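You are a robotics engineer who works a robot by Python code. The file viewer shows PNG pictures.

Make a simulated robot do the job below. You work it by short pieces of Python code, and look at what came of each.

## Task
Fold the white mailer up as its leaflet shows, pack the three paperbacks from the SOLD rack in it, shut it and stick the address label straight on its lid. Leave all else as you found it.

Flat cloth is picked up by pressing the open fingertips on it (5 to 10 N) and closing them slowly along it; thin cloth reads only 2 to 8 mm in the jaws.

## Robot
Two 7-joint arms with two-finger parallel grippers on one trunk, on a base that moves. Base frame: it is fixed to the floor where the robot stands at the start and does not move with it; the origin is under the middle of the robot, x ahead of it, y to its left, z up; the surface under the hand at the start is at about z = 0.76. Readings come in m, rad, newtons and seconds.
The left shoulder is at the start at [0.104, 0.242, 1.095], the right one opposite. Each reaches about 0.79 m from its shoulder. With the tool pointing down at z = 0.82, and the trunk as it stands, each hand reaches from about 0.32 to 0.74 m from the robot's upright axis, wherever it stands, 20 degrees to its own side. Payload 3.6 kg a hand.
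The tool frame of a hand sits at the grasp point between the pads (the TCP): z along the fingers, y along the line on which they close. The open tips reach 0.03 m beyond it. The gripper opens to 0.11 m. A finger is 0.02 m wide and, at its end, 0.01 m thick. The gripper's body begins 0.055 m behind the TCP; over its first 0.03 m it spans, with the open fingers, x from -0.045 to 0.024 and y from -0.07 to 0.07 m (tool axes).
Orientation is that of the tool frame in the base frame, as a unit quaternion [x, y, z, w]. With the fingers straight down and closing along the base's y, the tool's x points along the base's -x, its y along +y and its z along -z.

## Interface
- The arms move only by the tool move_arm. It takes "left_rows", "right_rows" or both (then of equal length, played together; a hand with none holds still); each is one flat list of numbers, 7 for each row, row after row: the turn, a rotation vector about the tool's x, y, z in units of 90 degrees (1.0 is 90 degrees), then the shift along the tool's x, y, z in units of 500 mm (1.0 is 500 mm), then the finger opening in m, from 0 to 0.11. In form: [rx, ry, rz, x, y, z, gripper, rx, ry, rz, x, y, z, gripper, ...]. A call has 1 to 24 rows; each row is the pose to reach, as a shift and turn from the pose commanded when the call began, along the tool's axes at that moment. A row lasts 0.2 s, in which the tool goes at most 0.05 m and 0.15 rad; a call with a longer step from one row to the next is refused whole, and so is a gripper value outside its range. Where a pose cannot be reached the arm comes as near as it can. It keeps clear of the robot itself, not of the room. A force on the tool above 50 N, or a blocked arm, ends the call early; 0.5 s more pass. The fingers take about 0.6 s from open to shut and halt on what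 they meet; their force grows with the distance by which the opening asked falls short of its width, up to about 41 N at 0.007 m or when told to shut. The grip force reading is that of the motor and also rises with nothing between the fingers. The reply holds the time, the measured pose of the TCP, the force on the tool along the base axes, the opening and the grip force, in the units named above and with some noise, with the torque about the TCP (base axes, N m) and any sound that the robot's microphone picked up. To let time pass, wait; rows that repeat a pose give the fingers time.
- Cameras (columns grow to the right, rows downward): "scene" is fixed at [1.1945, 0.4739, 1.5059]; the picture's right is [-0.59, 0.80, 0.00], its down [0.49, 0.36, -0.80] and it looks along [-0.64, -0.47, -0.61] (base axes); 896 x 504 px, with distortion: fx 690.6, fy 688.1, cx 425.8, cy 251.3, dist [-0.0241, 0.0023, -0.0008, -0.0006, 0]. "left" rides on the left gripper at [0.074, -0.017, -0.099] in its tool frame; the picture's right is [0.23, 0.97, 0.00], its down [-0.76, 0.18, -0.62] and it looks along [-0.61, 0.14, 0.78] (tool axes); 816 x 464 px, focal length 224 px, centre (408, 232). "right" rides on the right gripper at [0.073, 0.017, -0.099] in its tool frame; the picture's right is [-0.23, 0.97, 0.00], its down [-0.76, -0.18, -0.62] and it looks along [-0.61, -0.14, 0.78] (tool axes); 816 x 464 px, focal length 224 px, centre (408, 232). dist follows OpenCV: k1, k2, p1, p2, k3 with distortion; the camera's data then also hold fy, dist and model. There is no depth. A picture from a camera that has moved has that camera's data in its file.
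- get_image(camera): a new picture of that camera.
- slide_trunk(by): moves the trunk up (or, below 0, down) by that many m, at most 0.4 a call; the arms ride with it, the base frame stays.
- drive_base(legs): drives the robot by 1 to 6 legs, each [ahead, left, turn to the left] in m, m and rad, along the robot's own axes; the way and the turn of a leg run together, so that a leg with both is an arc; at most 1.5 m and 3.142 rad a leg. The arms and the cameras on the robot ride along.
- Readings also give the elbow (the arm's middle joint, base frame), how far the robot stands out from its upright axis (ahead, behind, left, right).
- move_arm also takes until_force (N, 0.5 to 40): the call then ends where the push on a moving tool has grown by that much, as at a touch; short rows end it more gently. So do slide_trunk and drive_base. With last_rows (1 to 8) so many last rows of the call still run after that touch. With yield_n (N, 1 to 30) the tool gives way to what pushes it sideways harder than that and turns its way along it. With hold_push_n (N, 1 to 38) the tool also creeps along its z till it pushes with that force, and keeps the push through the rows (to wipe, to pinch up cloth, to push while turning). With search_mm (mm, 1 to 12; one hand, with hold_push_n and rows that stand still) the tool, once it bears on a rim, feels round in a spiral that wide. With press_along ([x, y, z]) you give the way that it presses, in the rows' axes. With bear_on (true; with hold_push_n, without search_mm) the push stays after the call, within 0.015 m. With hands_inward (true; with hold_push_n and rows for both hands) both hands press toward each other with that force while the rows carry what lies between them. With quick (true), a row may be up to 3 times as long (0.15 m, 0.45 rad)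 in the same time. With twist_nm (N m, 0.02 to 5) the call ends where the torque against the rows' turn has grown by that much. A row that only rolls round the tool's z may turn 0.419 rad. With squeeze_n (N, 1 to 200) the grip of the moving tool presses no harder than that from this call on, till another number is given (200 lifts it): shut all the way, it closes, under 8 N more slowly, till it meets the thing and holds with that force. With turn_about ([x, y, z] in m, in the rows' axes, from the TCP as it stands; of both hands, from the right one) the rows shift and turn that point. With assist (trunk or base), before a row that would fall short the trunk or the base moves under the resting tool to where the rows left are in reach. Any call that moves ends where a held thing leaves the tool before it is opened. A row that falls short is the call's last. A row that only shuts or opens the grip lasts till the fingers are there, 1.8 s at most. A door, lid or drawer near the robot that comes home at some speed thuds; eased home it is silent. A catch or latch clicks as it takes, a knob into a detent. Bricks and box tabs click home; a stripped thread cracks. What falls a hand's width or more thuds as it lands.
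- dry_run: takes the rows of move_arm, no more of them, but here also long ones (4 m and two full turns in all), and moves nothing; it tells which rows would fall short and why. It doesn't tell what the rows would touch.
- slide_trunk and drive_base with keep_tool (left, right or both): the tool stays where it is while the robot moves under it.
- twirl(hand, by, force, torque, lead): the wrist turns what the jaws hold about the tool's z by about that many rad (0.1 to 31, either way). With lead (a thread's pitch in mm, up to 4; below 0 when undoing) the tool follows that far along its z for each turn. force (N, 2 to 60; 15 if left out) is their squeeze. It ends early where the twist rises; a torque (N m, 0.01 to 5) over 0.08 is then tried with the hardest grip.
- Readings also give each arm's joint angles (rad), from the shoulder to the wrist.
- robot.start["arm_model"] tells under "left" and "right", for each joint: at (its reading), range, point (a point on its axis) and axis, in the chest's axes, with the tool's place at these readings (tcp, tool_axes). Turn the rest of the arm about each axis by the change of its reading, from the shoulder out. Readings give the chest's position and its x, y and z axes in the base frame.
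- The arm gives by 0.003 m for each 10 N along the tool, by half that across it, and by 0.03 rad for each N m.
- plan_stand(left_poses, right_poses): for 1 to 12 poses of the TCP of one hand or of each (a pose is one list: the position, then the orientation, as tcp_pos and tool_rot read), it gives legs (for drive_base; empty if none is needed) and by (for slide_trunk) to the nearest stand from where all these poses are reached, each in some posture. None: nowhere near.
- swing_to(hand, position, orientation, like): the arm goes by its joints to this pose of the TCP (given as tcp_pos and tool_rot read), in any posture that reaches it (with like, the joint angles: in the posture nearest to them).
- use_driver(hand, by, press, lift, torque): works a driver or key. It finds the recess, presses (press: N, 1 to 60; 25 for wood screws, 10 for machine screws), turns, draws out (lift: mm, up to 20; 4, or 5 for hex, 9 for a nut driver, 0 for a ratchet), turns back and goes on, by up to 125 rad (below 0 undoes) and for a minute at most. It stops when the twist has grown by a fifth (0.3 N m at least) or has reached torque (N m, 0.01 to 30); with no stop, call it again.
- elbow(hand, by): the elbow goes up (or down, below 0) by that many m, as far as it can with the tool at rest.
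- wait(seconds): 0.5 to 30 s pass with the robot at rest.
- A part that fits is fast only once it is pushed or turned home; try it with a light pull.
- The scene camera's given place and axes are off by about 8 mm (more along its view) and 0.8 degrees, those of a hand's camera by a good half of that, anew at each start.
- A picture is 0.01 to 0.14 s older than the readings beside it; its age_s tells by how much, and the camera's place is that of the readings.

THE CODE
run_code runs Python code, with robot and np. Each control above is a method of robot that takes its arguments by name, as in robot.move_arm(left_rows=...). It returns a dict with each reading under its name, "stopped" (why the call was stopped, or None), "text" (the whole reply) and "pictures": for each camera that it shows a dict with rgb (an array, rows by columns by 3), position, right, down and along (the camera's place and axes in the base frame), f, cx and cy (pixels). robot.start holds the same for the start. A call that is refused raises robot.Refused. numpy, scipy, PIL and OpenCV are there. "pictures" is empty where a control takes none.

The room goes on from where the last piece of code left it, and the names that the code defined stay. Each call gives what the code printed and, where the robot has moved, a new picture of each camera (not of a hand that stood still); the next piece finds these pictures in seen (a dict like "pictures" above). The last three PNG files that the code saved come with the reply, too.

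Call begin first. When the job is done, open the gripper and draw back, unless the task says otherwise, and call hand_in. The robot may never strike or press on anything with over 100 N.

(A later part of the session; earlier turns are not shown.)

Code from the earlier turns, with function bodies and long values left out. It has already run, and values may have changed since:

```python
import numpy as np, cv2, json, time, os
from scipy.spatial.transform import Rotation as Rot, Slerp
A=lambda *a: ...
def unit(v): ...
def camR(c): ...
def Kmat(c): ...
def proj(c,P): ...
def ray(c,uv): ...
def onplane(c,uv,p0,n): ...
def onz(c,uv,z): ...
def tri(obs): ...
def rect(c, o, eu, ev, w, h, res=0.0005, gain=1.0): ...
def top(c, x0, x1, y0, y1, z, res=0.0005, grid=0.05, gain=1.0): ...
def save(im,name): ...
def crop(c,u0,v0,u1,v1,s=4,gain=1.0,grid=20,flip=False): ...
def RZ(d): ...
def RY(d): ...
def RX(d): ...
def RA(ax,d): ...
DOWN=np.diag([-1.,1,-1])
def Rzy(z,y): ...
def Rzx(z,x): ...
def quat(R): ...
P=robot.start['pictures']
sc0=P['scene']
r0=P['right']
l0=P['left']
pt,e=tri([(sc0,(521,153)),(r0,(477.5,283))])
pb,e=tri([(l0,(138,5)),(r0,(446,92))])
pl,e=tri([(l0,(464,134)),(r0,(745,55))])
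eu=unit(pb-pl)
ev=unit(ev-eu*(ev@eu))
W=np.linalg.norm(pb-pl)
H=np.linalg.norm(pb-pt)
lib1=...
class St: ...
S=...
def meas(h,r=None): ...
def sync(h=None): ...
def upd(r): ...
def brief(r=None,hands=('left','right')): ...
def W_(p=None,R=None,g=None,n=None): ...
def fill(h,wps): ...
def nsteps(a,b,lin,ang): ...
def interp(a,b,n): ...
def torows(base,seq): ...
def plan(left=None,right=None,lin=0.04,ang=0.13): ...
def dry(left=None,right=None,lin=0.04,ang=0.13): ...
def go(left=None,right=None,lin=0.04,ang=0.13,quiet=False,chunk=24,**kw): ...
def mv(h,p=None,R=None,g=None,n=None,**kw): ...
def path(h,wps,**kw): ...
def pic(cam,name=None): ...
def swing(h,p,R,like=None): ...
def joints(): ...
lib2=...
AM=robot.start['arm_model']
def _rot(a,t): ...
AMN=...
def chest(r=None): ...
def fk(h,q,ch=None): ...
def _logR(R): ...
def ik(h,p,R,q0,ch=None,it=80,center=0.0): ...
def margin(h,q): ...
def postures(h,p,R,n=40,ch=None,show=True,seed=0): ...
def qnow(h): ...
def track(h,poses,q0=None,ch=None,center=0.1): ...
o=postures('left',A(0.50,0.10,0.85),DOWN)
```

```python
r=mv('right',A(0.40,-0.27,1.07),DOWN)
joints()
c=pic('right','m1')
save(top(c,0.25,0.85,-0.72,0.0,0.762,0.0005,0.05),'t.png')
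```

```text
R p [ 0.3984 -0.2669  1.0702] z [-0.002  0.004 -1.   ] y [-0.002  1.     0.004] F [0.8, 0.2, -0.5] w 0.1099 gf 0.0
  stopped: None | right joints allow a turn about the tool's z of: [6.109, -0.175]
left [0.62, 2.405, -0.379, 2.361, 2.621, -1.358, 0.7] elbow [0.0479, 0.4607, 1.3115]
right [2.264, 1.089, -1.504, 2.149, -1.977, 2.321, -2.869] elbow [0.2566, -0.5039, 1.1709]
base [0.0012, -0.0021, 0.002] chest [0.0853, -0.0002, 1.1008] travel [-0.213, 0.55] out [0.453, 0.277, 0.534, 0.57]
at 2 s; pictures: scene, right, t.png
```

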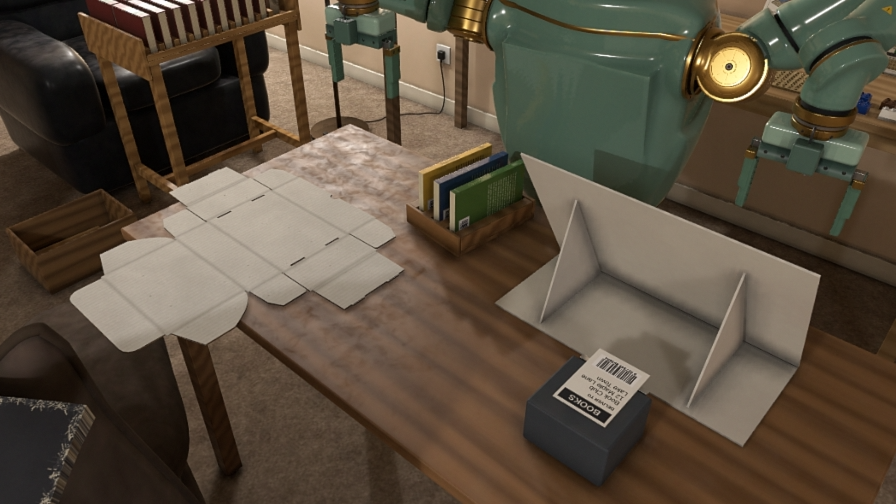

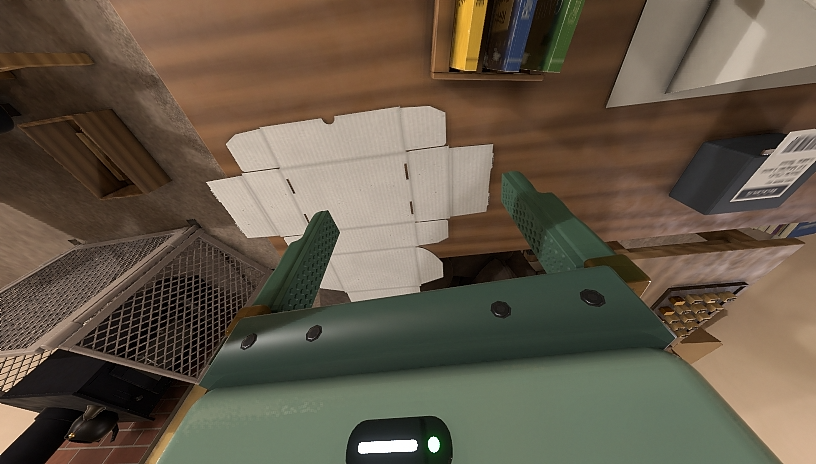

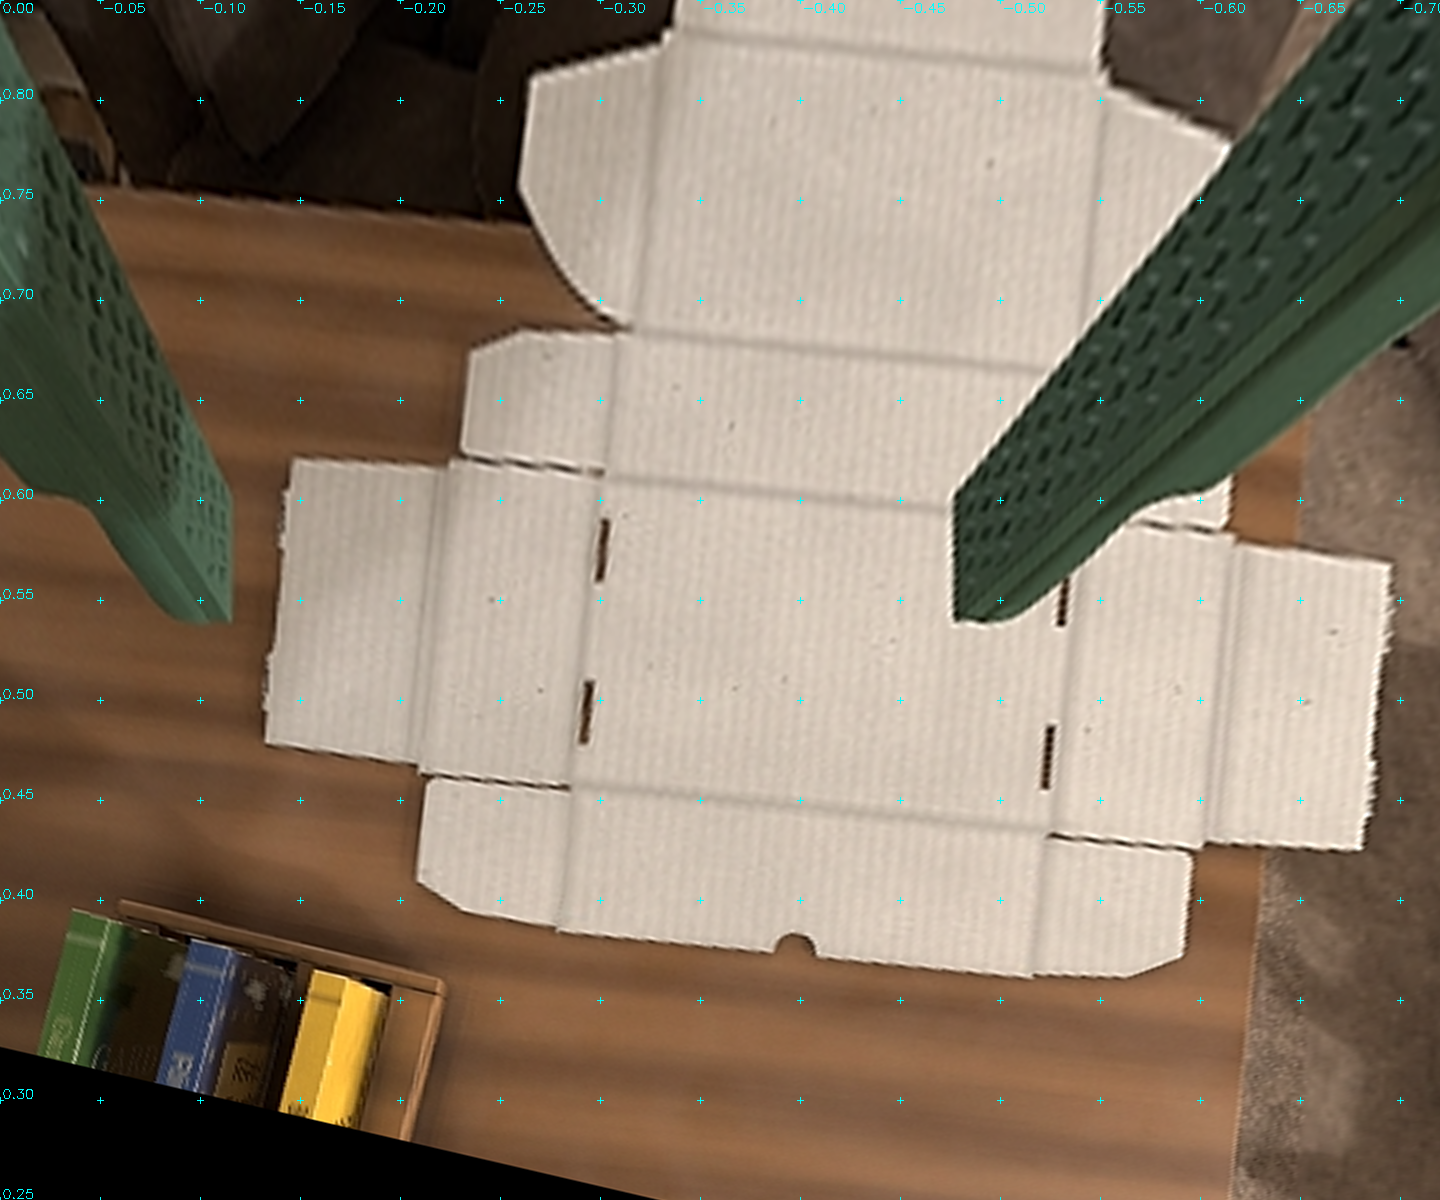

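```python
o=postures('right',A(0.48,-0.33,0.98),DOWN)
q,e=ik('right',A(0.48,-0.33,0.98),DOWN,A(1.6,1.1,-1.4,1.9,2.1,-2.0,1.4),center=0.3); print(q,e)
r=swing('right',A(0.48,-0.33,0.98),DOWN,like=q)
joints()
c=pic('right','m2')
```

```text
[ 2.05  1.13 -1.64  1.92  2.43 -2.08  1.49] margin 0.44 elbow [ 0.26 -0.51  1.13]
[-0.48  2.16  0.72  1.92  2.43 -1.61  1.18] margin 0.41 elbow [ 0.25 -0.49  1.22]
[ 2.69 -0.38  2.48  1.92 -1.99 -1.16 -0.6 ] margin 0.02 elbow [ 0.31 -0.14  1.31]
[ 2.33  1.1  -1.98  1.92 -1.94  1.89 -2.98] margin 0.02 elbow [ 0.25 -0.51  1.17]
[ 2.69 -0.38  2.48  1.92  0.51  1.17  1.9 ] margin 0.02 elbow [ 0.31 -0.14  1.31]
[ 1.57  1.08 -1.03  1.92 -2.53  2.48  2.98] margin 0.02 elbow [ 0.27 -0.51  1.07]
[ 2.0068  1.1343 -1.5761  1.9181  2.4315 -2.1089  1.5151] 5.043307273508795e-08
R p [ 0.4801 -0.3312  0.9786] z [-0.002 -0.002 -1.   ] y [-0.004  1.    -0.002] F [-1.3, 0.4, 0.6] w 0.1099 gf 0.0
left [0.632, 2.412, -0.38, 2.36, 2.634, -1.367, 0.695] elbow [0.0468, 0.46, 1.3128]
right [2.066, 1.138, -1.63, 1.925, 2.436, -2.089, 1.503] elbow [0.258, -0.5108, 1.1264]
base [0.0012, -0.0021, 0.002] chest [0.0867, 0.0, 1.0978] travel [-0.213, 0.55] out [0.532, 0.277, 0.532, 0.58]
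at 8 s; pictures: scene, right
```

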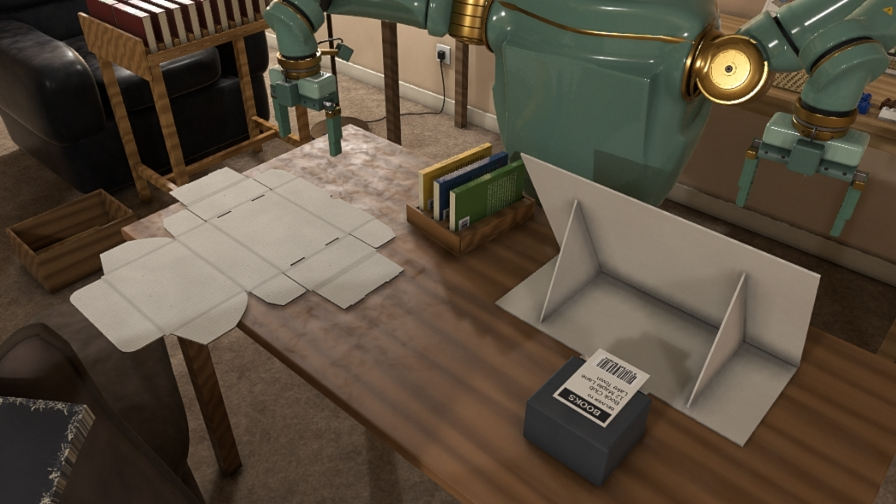

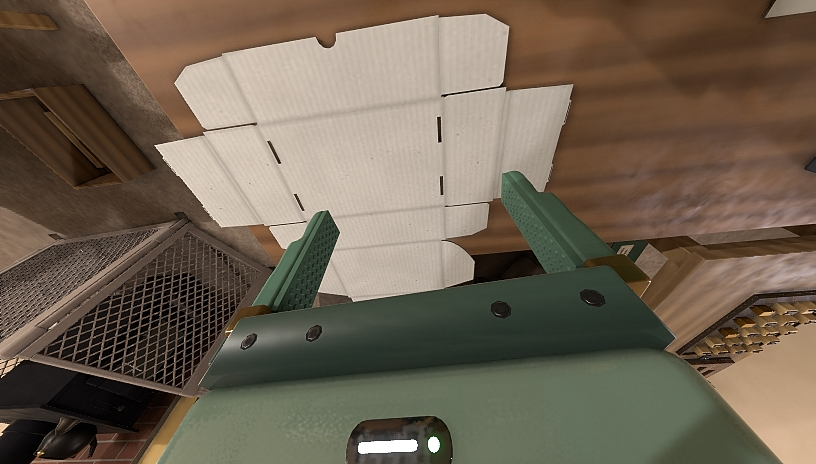

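```python
views={'m3':(A(0.50,-0.42,0.98),RZ(-50)@DOWN),'m4':(A(0.58,-0.42,0.98),RZ(-100)@DOWN),'m5':(A(0.52,-0.36,0.95),RZ(50)@DOWN),'m6':(A(0.56,-0.36,0.95),RZ(100)@DOWN),'m7':(A(0.58,-0.36,0.97),RY(-15)@DOWN),'m8':(A(0.42,-0.36,0.86),RY(-20)@DOWN)}
for k,(p,R) in views.items():
    seq=plan(right=[W_(p,R)])['right']; w,mm,qs=track('right',seq); print(k,round(w,4),round(mm,2))
    if w<0.002:
        mv('right',p,R); pic('right',k)
joints()
ims=[S.pics[k]['rgb'][::-1,::-1] for k in views if k in S.pics]
while len(ims)<6: ims.append(ims[0]*0)
save(np.vstack([np.hstack(ims[i:i+2]) for i in (0,2,4)]),'a.png')
```

```text
m3 0.0 0.43
R p [ 0.5005 -0.4195  0.9816] z [-0.004  0.002 -1.   ] y [ 0.771  0.637 -0.002] F [0.5, 0.5, 0.5] w 0.1099 gf 0.0
  stopped: None | right joints allow a turn about the tool's z of: [1.047, -5.585]
m4 0.0 0.28
R p [ 0.5791 -0.4198  0.9807] z [ 0.     0.003 -1.   ] y [ 0.984 -0.179 -0.   ] F [-0.6, -0.2, 0.3] w 0.1099 gf 0.1
  stopped: None | right joints allow a turn about the tool's z of: [0.349, -6.283]
m5 0.0 0.39
R p [ 0.5194 -0.3586  0.9518] z [ 0.001  0.003 -1.   ] y [-0.765  0.644  0.001] F [-0.2, -0.3, 0.9] w 0.1099 gf 0.0
  stopped: None | right joints allow a turn about the tool's z of: [2.618, -4.014]
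m6 0.0 0.54
R p [ 0.5596 -0.3584  0.9504] z [-0.004  0.001 -1.   ] y [-0.985 -0.173  0.004] F [0.0, 1.1, 0.9] w 0.1099 gf 0.1
  stopped: None | right joints allow a turn about the tool's z of: [3.665, -2.967]
m7 0.0 0.57
R p [ 0.5795 -0.3602  0.9717] z [ 0.26   0.006 -0.966] y [-0.001  1.     0.006] F [0.0, -0.4, -0.6] w 0.1099 gf 0.0
  stopped: None | right joints allow a turn about the tool's z of: [1.92, -4.363]
m8 0.0 0.15
R p [ 0.4199 -0.3576  0.8606] z [ 0.337 -0.001 -0.941] y [0.008 1.    0.001] F [0.0, -0.5, -0.1] w 0.1099 gf 0.1
  stopped: None | right joints allow a turn about the tool's z of: [1.571, -4.189]
left [0.632, 2.412, -0.38, 2.36, 2.634, -1.367, 0.695] elbow [0.0468, 0.46, 1.3128]
right [1.475, 1.534, -1.44, 2.375, 1.55, -1.443, 1.342] elbow [0.1465, -0.5497, 1.0838]
base [0.0012, -0.0021, 0.002] chest [0.0869, 0.0, 1.0978] travel [-0.213, 0.55] out [0.442, 0.277, 0.532, 0.619]
at 24 s; pictures: scene, right, a.png
```

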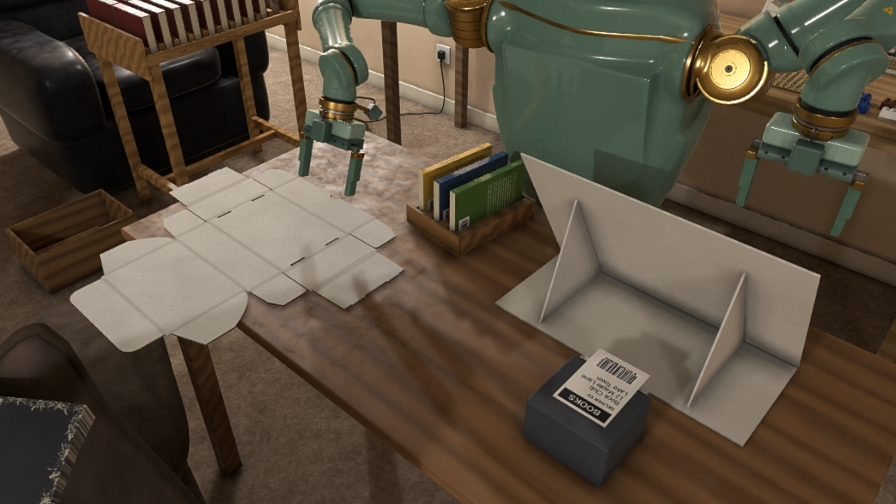

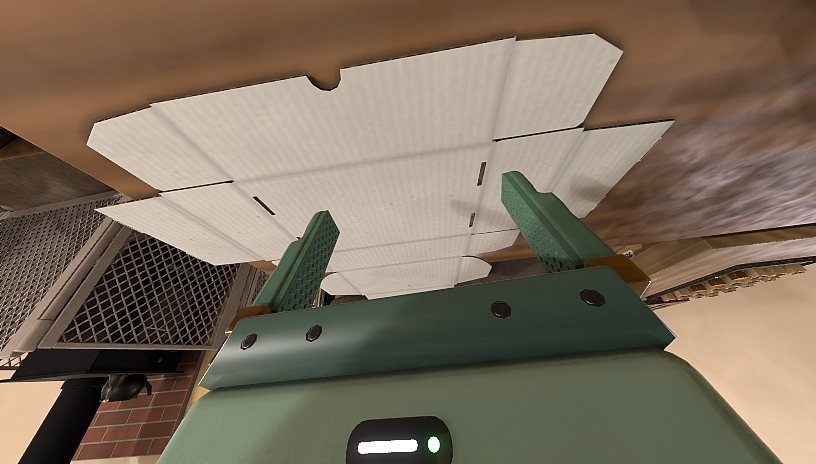

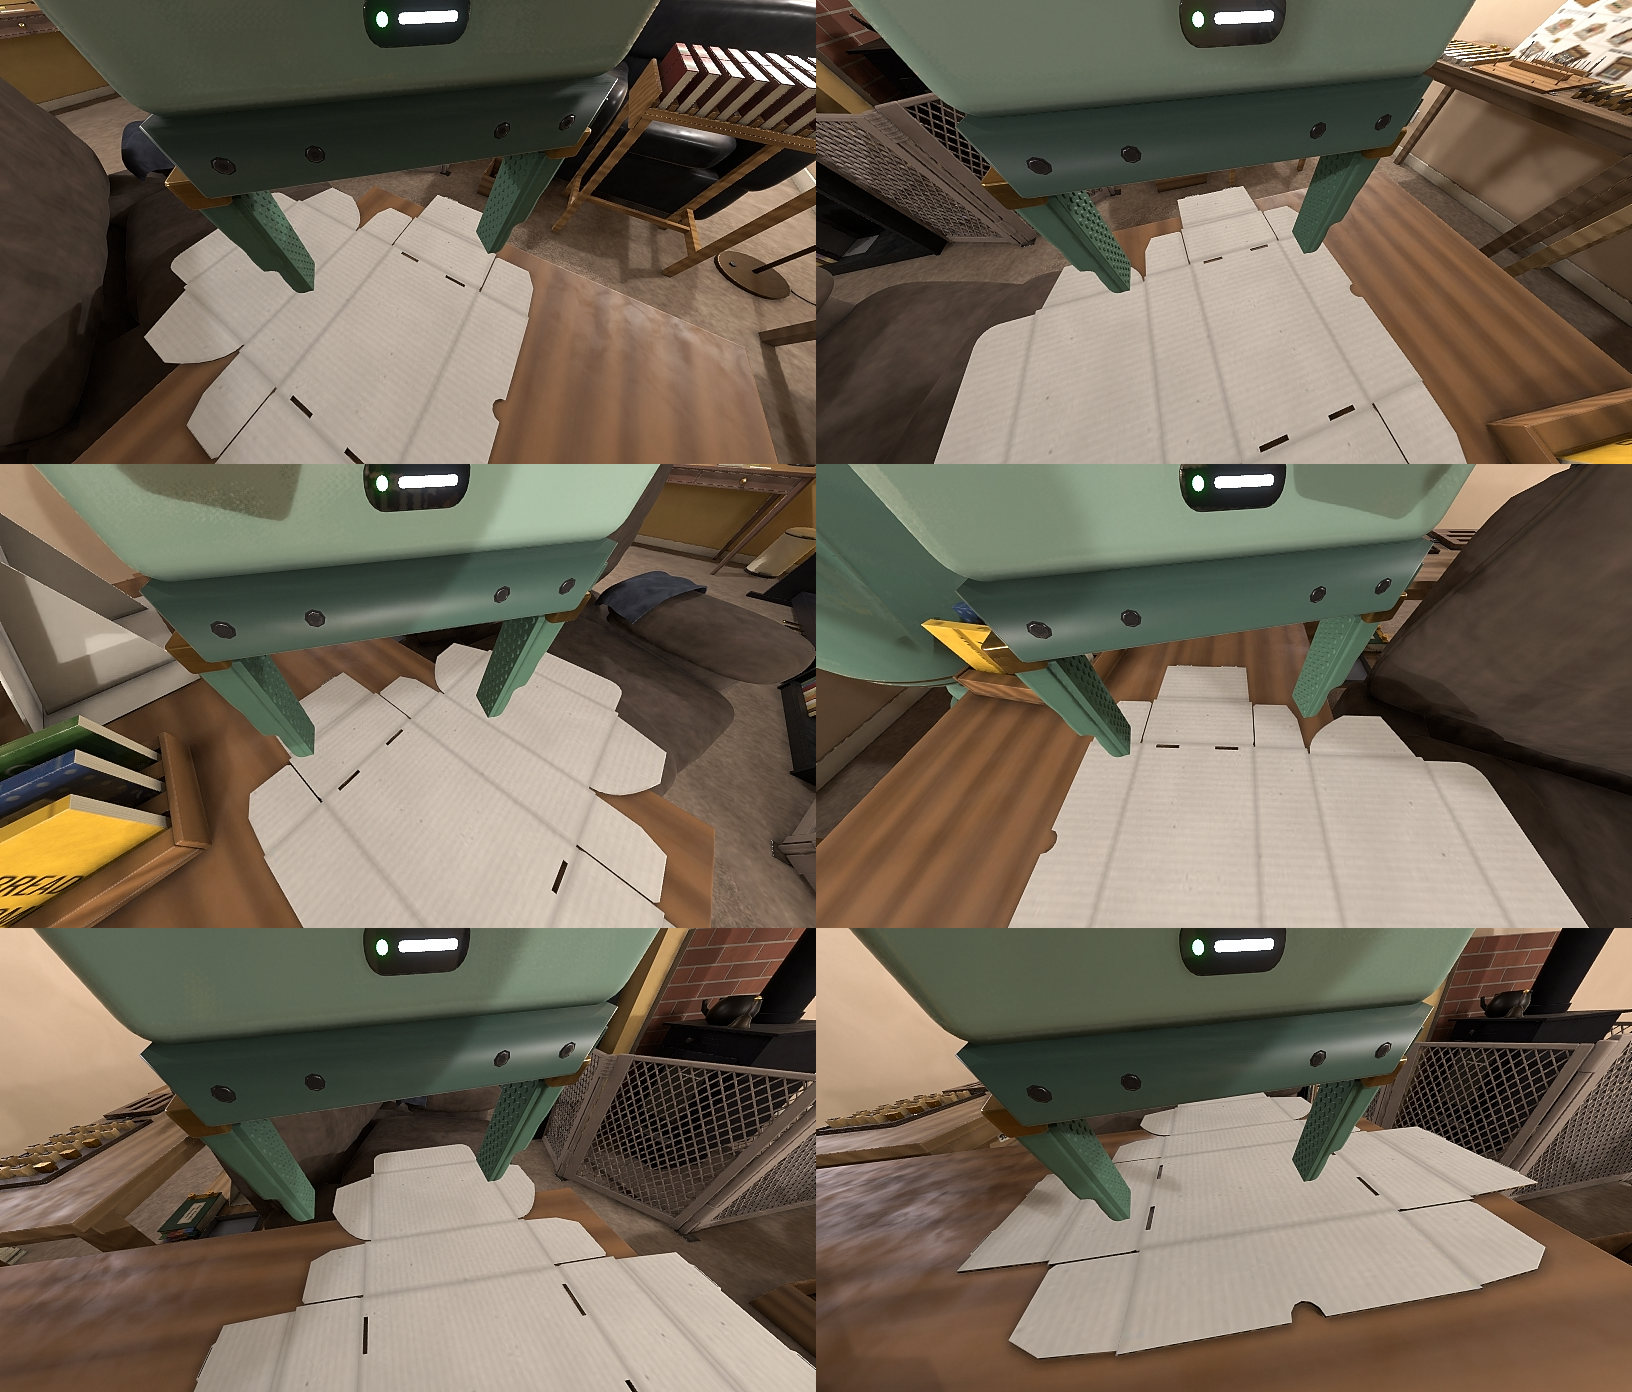

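```python
S.pics['s0']=sc0; S.pics['r0']=r0; S.pics['l0']=l0
c=S.pics['m2']
feat=dict(slotFL=(439.5,130),slotBL=(441.5,185),slotFR=(274,152),slotBR=(298.5,202),notch=(326,46),
 fwL=(439,15.5),fwR=(222,53),earFL1=(489,14.5),earFL2=(508.5,27),earFR1=(186,67),earFR2=(175,83),
 inL1=(573,85),inR1=(156,145),inR2=(222,227),cFL=(441,95),cFR=(257,124),earBL=(489,202),cutFL=(506,87),cutFR=(205,130))
X={k:onz(c,uv,0.762) for k,uv in feat.items()}
def gray(im): return cv2.cvtColor(im,cv2.COLOR_RGB2GRAY).astype(np.float32)
def patch(c,p,half,res=0.0005):
    return gray(rect(c,p+A(half,half,0),A(0,-1,0),A(-1,0,0),2*half+res,2*half+res,res))
def match(cref,c,p,pc=None,half=0.014,srch=0.02,res=0.0005):
    pc=p if pc is None else pc
    uv=proj(c,pc)[0]; H_,W2=c['rgb'].shape[:2]
    if not (8<uv[0]<W2-8 and 8<uv[1]<H_-8): return None,0
    T=patch(cref,p,half,res); I=patch(c,pc,half+srch,res)
    m=cv2.matchTemplate(cv2.GaussianBlur(I,(0,0),1),cv2.GaussianBlur(T,(0,0),1),cv2.TM_CCOEFF_NORMED)
    _,s,_,(u,v)=cv2.minMaxLoc(m); n=m.shape[0]//2
    if u in (0,m.shape[1]-1) or v in (0,m.shape[0]-1): return None,0
    du=0.5*(m[v,u-1]-m[v,u+1])/(m[v,u-1]-2*m[v,u]+m[v,u+1]); dv=0.5*(m[v-1,u]-m[v+1,u])/(m[v-1,u]-2*m[v,u]+m[v+1,u])
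    return proj(c,pc+A(-(v+dv-n)*res,-(u+du-n)*res,0))[0],s
obs=[]
for k,p in X.items():
    obs.append((k,'m2',np.array(feat[k],float)))
    out=[]
    for v in ['m1','m3','m4','m5','m6','m7','m8','s0']:
        pc=p if v!='s0' else p+A(0,0.02,0)
        uv,s=match(c,S.pics[v],p,pc,srch=0.03)
        if s>0.85: obs.append((k,v,uv)); out.append((v,round(s,2)))
    print(k,p,out)
```

```text
slotFL [ 0.4944 -0.2929  0.762 ] [('m1', 0.97), ('m4', 0.99), ('m5', 0.99), ('m6', 0.99), ('m8', 0.98), ('s0', 0.95)]
slotBL [ 0.5745 -0.3011  0.762 ] [('m1', 0.97), ('m3', 0.98), ('m5', 0.99), ('m6', 0.98), ('m7', 0.99), ('m8', 0.94), ('s0', 0.96)]
slotFR [ 0.4707 -0.5236  0.762 ] [('m1', 0.99), ('m3', 0.98), ('m4', 0.97), ('m8', 0.99), ('s0', 0.94)]
slotBR [ 0.5521 -0.5326  0.762 ] [('m3', 0.99), ('m4', 0.97), ('m5', 0.98), ('m7', 0.99), ('s0', 0.95)]
notch [ 0.3814 -0.4009  0.762 ] [('m1', 0.99), ('m3', 0.99), ('m4', 0.99), ('m6', 0.99), ('m8', 0.99), ('s0', 0.87)]
fwL [ 0.3854 -0.278   0.762 ] [('m1', 0.92), ('m4', 0.93), ('m5', 0.93), ('m6', 0.87), ('m8', 0.91)]
fwR [ 0.361  -0.5153  0.762 ] [('m1', 0.99), ('m3', 0.99), ('m8', 0.99), ('s0', 0.86)]
earFL1 [ 0.3962 -0.2284  0.762 ] [('m1', 0.91), ('m4', 0.93), ('m5', 0.92), ('m8', 1.0), ('s0', 0.92)]
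earFL2 [ 0.4104 -0.2086  0.762 ] [('m1', 0.99), ('m5', 0.99), ('m8', 1.0)]
earFR1 [ 0.3624 -0.5643  0.762 ] [('m1', 0.99), ('m3', 0.99), ('m8', 1.0), ('s0', 0.92)]
earFR2 [ 0.3721 -0.5896  0.762 ] [('m1', 0.99), ('m3', 0.99), ('m4', 0.95), ('m8', 1.0)]
inL1 [ 0.4804 -0.1319  0.762 ] [('m1', 0.99), ('m6', 0.99), ('m8', 0.94), ('s0', 0.95)]
inR1 [ 0.4254 -0.6765  0.762 ] [('m1', 0.99), ('m4', 0.97), ('m8', 0.97)]
inR2 [ 0.5679 -0.6918  0.762 ] [('m1', 0.98), ('m3', 0.98), ('m4', 0.98), ('m7', 0.98), ('m8', 0.93)]
cFL [ 0.4552 -0.2855  0.762 ] [('m1', 0.94), ('m4', 0.97), ('m5', 0.98), ('m6', 0.86), ('m8', 0.97)]
cFR [ 0.4333 -0.5237  0.762 ] [('m1', 0.96), ('m3', 0.98), ('m4', 0.97), ('m8', 0.97), ('s0', 0.91)]
earBL [ 0.6223 -0.2298  0.762 ] [('m1', 0.98), ('m5', 0.99), ('m6', 0.98), ('m7', 0.98), ('s0', 0.96)]
cutFL [ 0.4646 -0.2091  0.762 ] [('m1', 0.98), ('m5', 0.91), ('m6', 0.98), ('m8', 0.98), ('s0', 0.92)]
cutFR [ 0.4242 -0.5955  0.762 ] [('m1', 0.98), ('m4', 0.96), ('m8', 0.99)]
at 24 s; pictures: none, as the robot has not moved
```

```python
from scipy.optimize import least_squares
S.cal={'right':np.zeros(6),'left':np.zeros(6),'scene':np.zeros(6)}
def fix(c,d):
    R=camR(c); R2=R@Rot.from_rotvec(d[:3]).as_matrix(); o=dict(c)
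    o['position']=c['position']+R@d[3:]; o['right'],o['down'],o['along']=R2.T
    return o
camof=lambda v: 'scene' if v.startswith('s') else ('left' if v.startswith('l') else 'right')
keys=list(X)
def res(x):
    cal={'right':x[:6],'scene':x[6:12]}; Pts=dict(zip(keys,x[12:].reshape(-1,3)))
    cs={v:fix(S.pics[v],cal[camof(v)]) for v in set(o[1] for o in obs)}
    r=[(proj(cs[v],Pts[k])[0]-uv)/0.8 for k,v,uv in obs]
    return np.r_[np.concatenate(r),x[:3]/0.008,x[3:6]/0.004,x[6:9]/0.014,x[9:12]/0.008]
x0=np.r_[np.zeros(12),np.concatenate([X[k] for k in keys])]
sol=least_squares(res,x0,loss='soft_l1')
print(sol.x[:6],sol.x[6:12]); rr=res(sol.x)[:-12].reshape(-1,2)*0.8
print('rms',np.sqrt((rr**2).mean()))
for v in sorted(set(o[1] for o in obs)): print(v,np.round(np.median([r for r,o in zip(rr,obs) if o[1]==v],0),2))
for k,p in zip(keys,sol.x[12:].reshape(-1,3)): print(k,p)
S.cal['right']=sol.x[:6]; S.cal['scene']=sol.x[6:12]
```

```text
[ 0.0027  0.0059  0.0078 -0.0058 -0.0005 -0.0025] [ 0.0092 -0.0187  0.0051 -0.0024 -0.002  -0.0086]
rms 7.948118193146941
m1 [-0.17  0.41]
m2 [ 0.7 -0.3]
m3 [ 0.31 -0.12]
m4 [ 0.05 -0.2 ]
m5 [0.51 0.36]
m6 [-0.14  0.04]
m7 [-1.54 -0.18]
m8 [-0.32 -0.03]
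s0 [-0.01 -0.12]
slotFL [ 0.4894 -0.2942  0.7674]
slotBL [ 0.5698 -0.3023  0.7672]
slotFR [ 0.4663 -0.5233  0.7654]
slotBR [ 0.5475 -0.5309  0.7674]
notch [ 0.378  -0.4011  0.7677]
fwL [ 0.3823 -0.2795  0.7671]
fwR [ 0.3577 -0.5135  0.767 ]
earFL1 [ 0.3916 -0.2293  0.7643]
earFL2 [ 0.4071 -0.2105  0.7678]
earFR1 [ 0.359  -0.561   0.7674]
earFR2 [ 0.3686 -0.5861  0.7672]
inL1 [ 0.4764 -0.1347  0.7685]
inR1 [ 0.4208 -0.6718  0.7662]
inR2 [ 0.562  -0.6883  0.7648]
cFL [ 0.4515 -0.287   0.7673]
cFR [ 0.4289 -0.5219  0.7668]
earBL [ 0.617  -0.2321  0.7675]
cutFL [ 0.4607 -0.2113  0.7677]
cutFR [ 0.4198 -0.5922  0.7668]
at 24 s; pictures: none, as the robot has not moved
```

```python
for it in range(2):
    X=dict(zip(keys,sol.x[12:].reshape(-1,3)))
    cs={v:fix(S.pics[v],S.cal[camof(v)]) for v in ['m1','m2','m3','m4','m5','m6','m7','m8','s0']}
    obs=[]
    for k,p in X.items():
        p=p.copy(); p[2]=0.767
        obs.append((k,'m2',proj(cs['m2'],p)[0]))
        for v in cs:
            if v=='m2': continue
            uv,s=match(cs['m2'],cs[v],p,srch=0.006)
            if s>0.9: obs.append((k,v,uv))
    sol=least_squares(res,sol.x,loss='cauchy')
    S.cal['right']=sol.x[:6]; S.cal['scene']=sol.x[6:12]
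    rr=res(sol.x)[:-12].reshape(-1,2)*0.8; print(len(obs),'rms',np.sqrt((rr**2).mean()),sol.x[:12])
for v in sorted(set(o[1] for o in obs)): print(v,np.round(np.median([r for r,o in zip(rr,obs) if o[1]==v],0),2))
for k,p in zip(keys,sol.x[12:].reshape(-1,3)): print(k,p)
mv('right',A(0.42,-0.40,0.90),DOWN,g=0.0)
dry(right=[W_(A(0.31,-0.45,0.83),DOWN),W_(A(0.31,-0.45,0.78),DOWN)])
```

```text
102 rms 0.5746209159149829 [ 0.0013  0.0053  0.0068 -0.0055 -0.0005 -0.0034  0.0104 -0.0161  0.0028 -0.0054 -0.0012 -0.0102]
104 rms 0.5707401437279402 [ 0.0022  0.0055  0.0071 -0.0057 -0.0001 -0.0032  0.01   -0.0184  0.0038 -0.0031 -0.0019 -0.0057]
m1 [-0.08  0.32]
m2 [ 0.42 -0.38]
m3 [ 0.41 -0.01]
m4 [ 0.15 -0.11]
m5 [0.53 0.22]
m6 [-0.24  0.  ]
m7 [-1.64  0.41]
m8 [-0.3   0.03]
s0 [0.04 0.04]
slotFL [ 0.4894 -0.2913  0.7679]
slotBL [ 0.5699 -0.2988  0.7675]
slotFR [ 0.466  -0.5229  0.7679]
slotBR [ 0.5463 -0.5297  0.7678]
notch [ 0.3772 -0.3992  0.7683]
fwL [ 0.382  -0.2768  0.7673]
fwR [ 0.357  -0.5131  0.7674]
earFL1 [ 0.3914 -0.2297  0.7681]
earFL2 [ 0.4068 -0.2093  0.7675]
earFR1 [ 0.3583 -0.5604  0.7674]
earFR2 [ 0.368  -0.5859  0.7674]
inL1 [ 0.4749 -0.1349  0.7687]
inR1 [ 0.4209 -0.6739  0.7669]
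inR2 [ 0.5643 -0.6923  0.7662]
cFL [ 0.4514 -0.2847  0.7679]
cFR [ 0.4286 -0.5208  0.7675]
earBL [ 0.6161 -0.2299  0.7684]
cutFL [ 0.4598 -0.2099  0.7682]
cutFR [ 0.4196 -0.5918  0.7674]
R p [ 0.4208 -0.3983  0.902 ] z [ 0.004  0.006 -1.   ] y [-0.     1.     0.006] F [0.7, 0.5, -0.4] w 0.0 gf 31.8
  stopped: None | right joints allow a turn about the tool's z of: [1.745, -4.189]
dry: every row is in reach
at 25 s; pictures: scene, right
```

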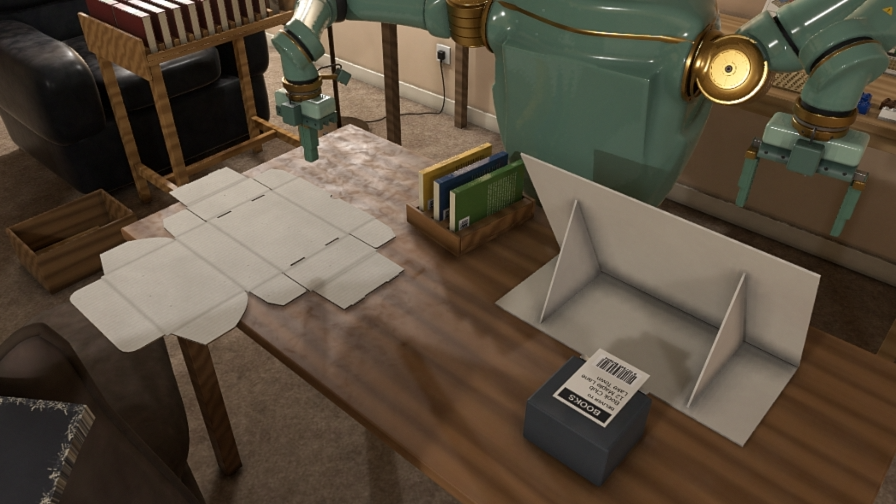

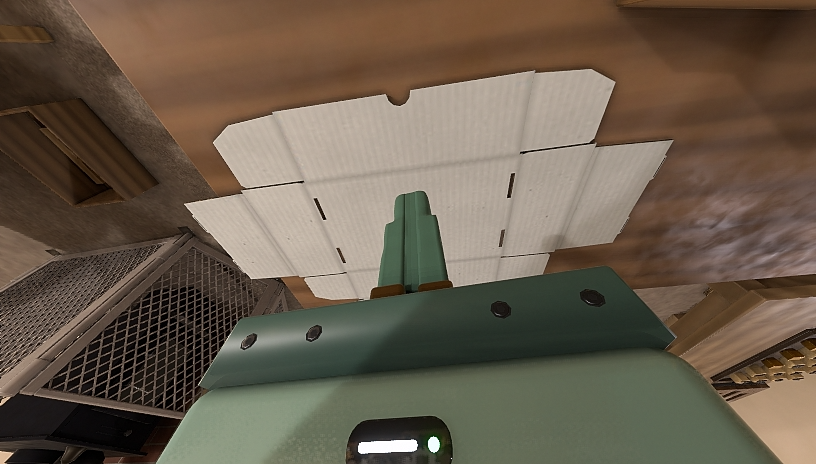

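```python
def touch(h,d,dist,f=3,lin=0.002,**kw):
    p,R=S.cmd[h]
    r=mv(h,p+unit(d)*dist,R,lin=lin,until_force=f,**kw)
    return r
def wait(t=0.5,hands=('left','right')):
    r=upd(robot.wait(seconds=t)); brief(r,hands); return r
mv('right',A(0.32,-0.45,0.82),DOWN,g=0.0)
touch('right',(0,0,-1),0.04); wait(0.6,('right',))
mv('right',A(0.32,-0.45,0.82),DOWN)
mv('right',A(0.50,-0.41,0.82),DOWN)
touch('right',(0,0,-1),0.04); wait(0.6,('right',))
pic('right','m9')
mv('right',A(0.50,-0.41,0.85),DOWN)
```

```text
R p [ 0.3174 -0.4474  0.8218] z [ 0.  0. -1.] y [0. 1. 0.] F [0.1, 0.1, 1.1] w 0.0 gf 32.1
  stopped: None | right joints allow a turn about the tool's z of: [2.094, -3.84]
R p [ 0.3194 -0.4484  0.7908] z [ 0.  0. -1.] y [0. 1. 0.] F [0.8, 1.0, 1.1] w 0.0 gf 31.6
  stopped: stopped in row 18 (right hand): the force on the tool changed by as much as was asked; the commanded pose now lies on the row's line, as far along as the tool got | right joints allow a turn about the tool's z of: [2.094, -3.84] / stopped in row 18 (right hand): the force on the tool changed by as much as was asked; the commanded pose now lies on the row's line, as far along as the tool got
R p [ 0.3194 -0.4484  0.7908] z [ 0.  0. -1.] y [0. 1. 0.] F [-1.5, 0.0, 2.1] w 0.0 gf 32.1
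R p [ 0.3208 -0.4471  0.819 ] z [ 0.002  0.    -1.   ] y [0. 1. 0.] F [-0.7, -0.4, 0.1] w 0.0 gf 31.8
  stopped: None | right joints allow a turn about the tool's z of: [2.094, -3.84]
R p [ 0.5026 -0.4094  0.8193] z [ 0.  0. -1.] y [0. 1. 0.] F [0.4, 0.3, 0.0] w 0.0 gf 32.1
  stopped: None | right joints allow a turn about the tool's z of: [1.92, -4.014]
R p [ 0.5002 -0.4107  0.7922] z [ 0.  0. -1.] y [0. 1. 0.] F [-0.7, 0.1, 2.2] w 0.0 gf 31.6
  stopped: stopped in row 15 (right hand): the force on the tool changed by as much as was asked; the commanded pose now lies on the row's line, as far along as the tool got | right joints allow a turn about the tool's z of: [1.92, -4.014] / stopped in row 15 (right hand): the force on the tool changed by as much as was asked; the commanded pose now lies on the row's line, as far along as the tool got
R p [ 0.5006 -0.4102  0.7929] z [ 0.  0. -1.] y [0. 1. 0.] F [0.1, 0.4, 1.2] w 0.0 gf 31.8
R p [ 0.5023 -0.4108  0.8502] z [ 0.002  0.    -1.   ] y [0. 1. 0.] F [-0.6, 0.2, 0.0] w 0.0 gf 32.5
  stopped: None | right joints allow a turn about the tool's z of: [1.92, -4.189]
at 38 s; pictures: scene, right
```

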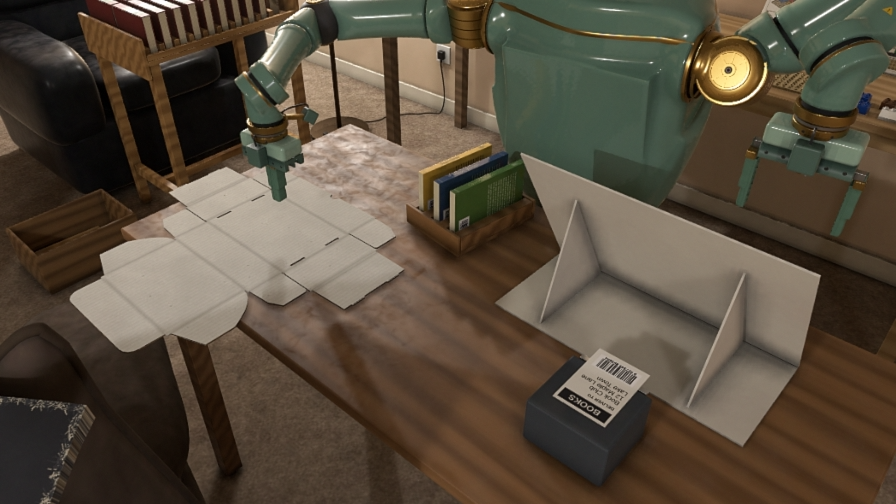

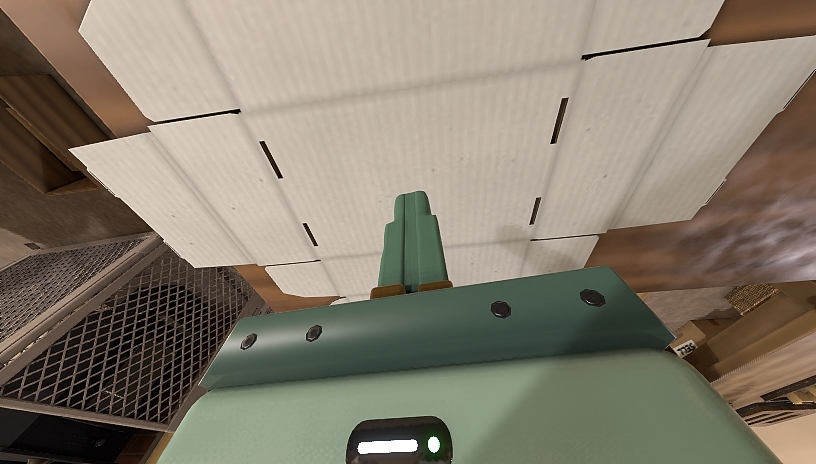

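```python
S.ztab=0.7910
def short(r): pass
_ob=brief
def brief(r=None,hands=('left','right')):
    r=r or S.r
    for h in hands:
        p,R=meas(h,r)
        print(h[0].upper(),'p',p,'z',np.round(R[:,2],2),'y',np.round(R[:,1],2),'F',r[h+'_force'],'w',r[h+'_grip_width'],'gf',r[h+'_gripper_force'])
    ex=[l[:230] for l in r['text'].split('\n') if l.strip() and not l.startswith(('left_','right_','time_s','trunk travel','robot x','stands out','chest ','left joints allow','right joints allow'))]
    if ex: print('   ',' / '.join(ex))
wp=[W_(A(0.45,-0.5,0.95),DOWN,0.11),W_(A(0.25,-0.74,0.93),RX(20)@RZ(100)@DOWN)]
seq=plan(right=wp)['right']; print(track('right',seq)[:2]); dry(right=wp)
```

```text
(np.float64(3.835564439161525e-09), np.float64(0.16199534855484243))
dry: every row is in reach
at 38 s; pictures: scene
```

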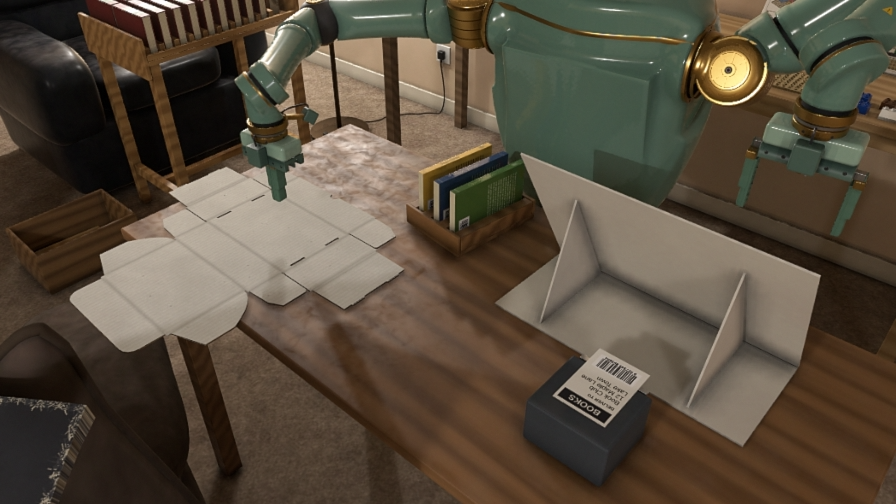

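```python
go(right=wp); joints()
c=pic('right','u1'); save(crop(c,0,0,816,300,2,1.5,50,True),'a.png')
```

```text
R p [ 0.2487 -0.7388  0.9301] z [ 0.01  0.35 -0.94] y [-0.99 -0.16 -0.07] F [-0.3, 1.0, 0.0] w 0.1101 gf 0.2
left [0.648, 2.421, -0.38, 2.358, 2.651, -1.377, 0.689] elbow [0.0447, 0.4526, 1.3085]
right [1.773, 1.679, -1.442, 0.74, 2.691, -2.464, -1.682] elbow [0.1016, -0.5531, 1.0925]
base [0.0012, -0.0021, 0.002] chest [0.0883, -0.0001, 1.0923] travel [-0.208, 0.555] out [0.369, 0.277, 0.53, 0.873]
at 42 s; pictures: scene, right, a.png
```

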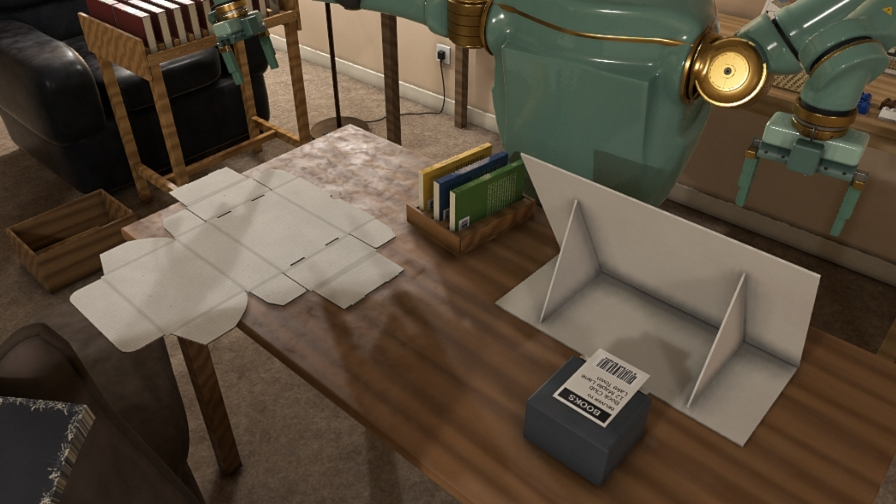

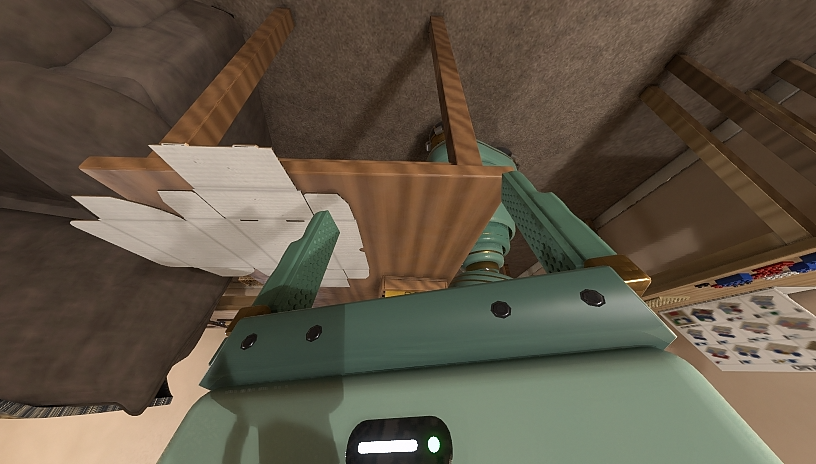

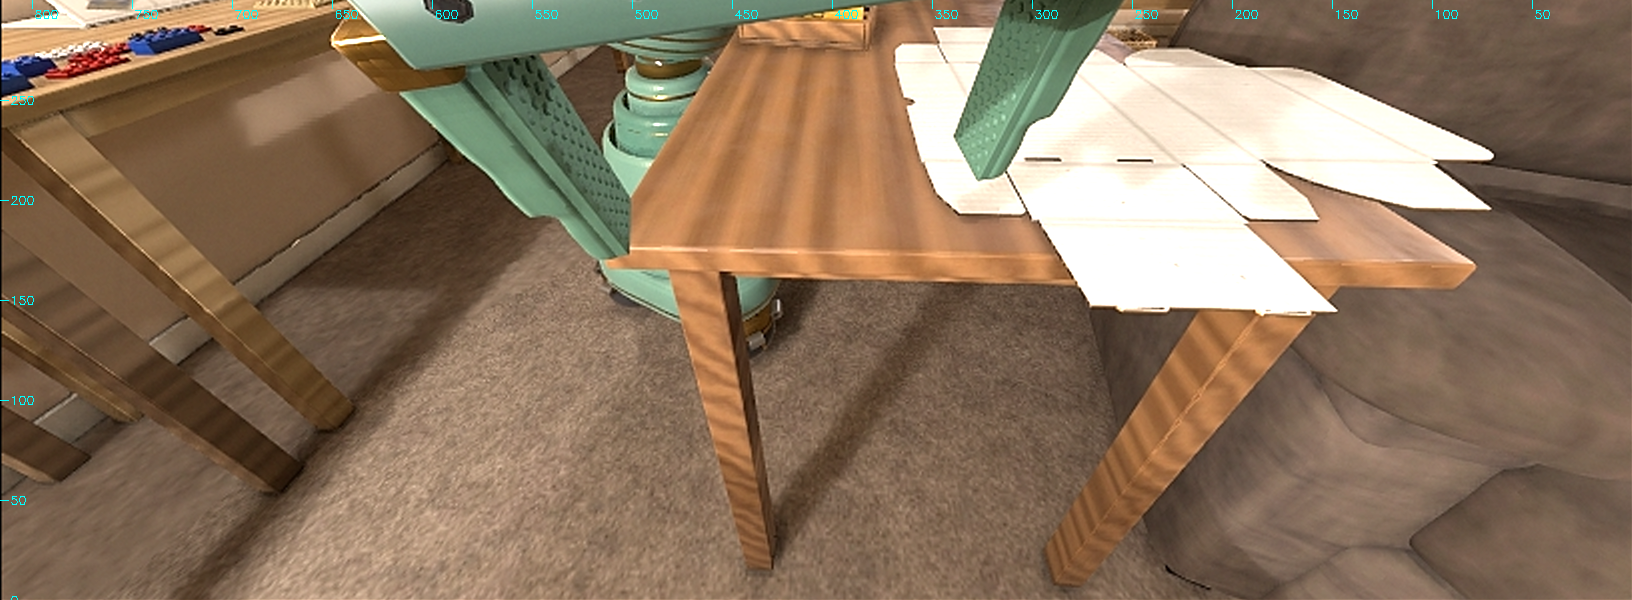

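```python
def C(name): return fix(S.pics[name],S.cal[camof(name)])
c=C('u1')
for n,uv in dict(legN1=(431,16),legN2=(442,16),legF1=(278,10),legF2=(292,22),baseF=(427,138),baseF2=(432,126),baseB=(516,162),bl1=(640,92),bl2=(667,66),sofa=(232,15)).items(): print(n,onz(c,uv,0),onz(c,uv,0.08))
for n,uv in dict(tFR=(80,166),tNR=(512,168)).items(): print(n,onz(c,uv,0.763))
save(top(c,-0.9,0.9,-0.8,0.5,0.0,0.0016,0.1,1.4),'t.png')
```

```text
legN1 [ 0.1624 -0.5779  0.    ] [ 0.1694 -0.5996  0.08  ]
legN2 [ 0.1258 -0.5757 -0.    ] [ 0.1358 -0.5976  0.08  ]
legF1 [ 0.6563 -0.6222  0.    ] [ 0.6237 -0.6403  0.08  ]
legF2 [ 0.6261 -0.591   0.    ] [ 0.5959 -0.6116  0.08  ]
baseF [ 0.1669 -0.1151  0.    ] [ 0.1736 -0.1739  0.08  ]
baseF2 [ 0.144  -0.1798  0.    ] [ 0.1525 -0.2334  0.08  ]
baseB [-0.3481  0.08    0.    ] [-0.3001  0.0055  0.08  ]
bl1 [-0.7524 -0.2766  0.    ] [-0.672  -0.3225  0.08  ]
bl2 [-0.7786 -0.3731  0.    ] [-0.6961 -0.4112  0.08  ]
sofa [ 0.8107 -0.6195  0.    ] [ 0.7657 -0.6379  0.08  ]
tFR [ 0.6788 -0.6669  0.763 ]
tNR [ 0.1112 -0.6195  0.763 ]
at 42 s; pictures: t.png
```

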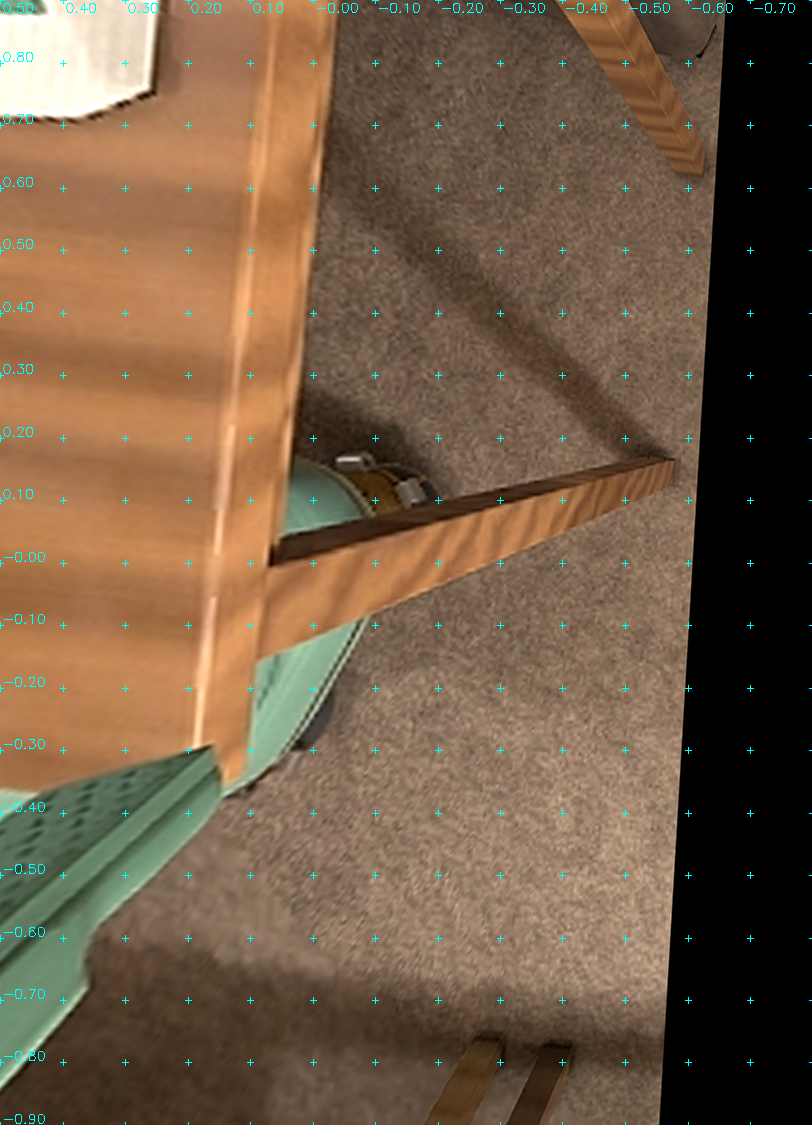

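```python
wp=[W_(A(0.27,-0.55,0.88),RX(55)@RZ(100)@DOWN)]
seq=plan(right=wp)['right']; print(track('right',seq)[:2]); r=dry(right=wp)
if 'every row' in r['text']:
    go(right=wp); joints()
    pic('right','u2'); c=C('u2')
    # side view on the plane y=0
    im=rect(c,A(-0.3,0,1.2),A(1,0,0),A(0,0,-1),0.8,0.7,0.0008,1.3).copy()
    for x in np.arange(-0.3,0.5,0.05):
        for z in np.arange(0.5,1.2,0.05): cv2.drawMarker(im,(int((x+0.3)/0.0008),int((1.2-z)/0.0008)),(0,255,255),0,6,1)
        cv2.putText(im,'%.2f'%x,(int((x+0.3)/0.0008),12),0,0.45,(0,255,255),1)
    for z in np.arange(0.5,1.2,0.05): cv2.putText(im,'%.2f'%z,(2,int((1.2-z)/0.0008)),0,0.45,(0,255,255),1)
    save(im,'a.png')
```

```text
(np.float64(0.08266749687184449), np.float64(0.020000000000000018))
dry: right hand would fall short: row 2, 3, 4, 5 (row 2: joint 5 at its end (1 is at the shoulder); short by 0.036 m and 0.105 rad; another posture of the arm reaches the last pose; with assist the robot looks for a place from which the rows are in reach)
at 42 s; pictures: scene
```

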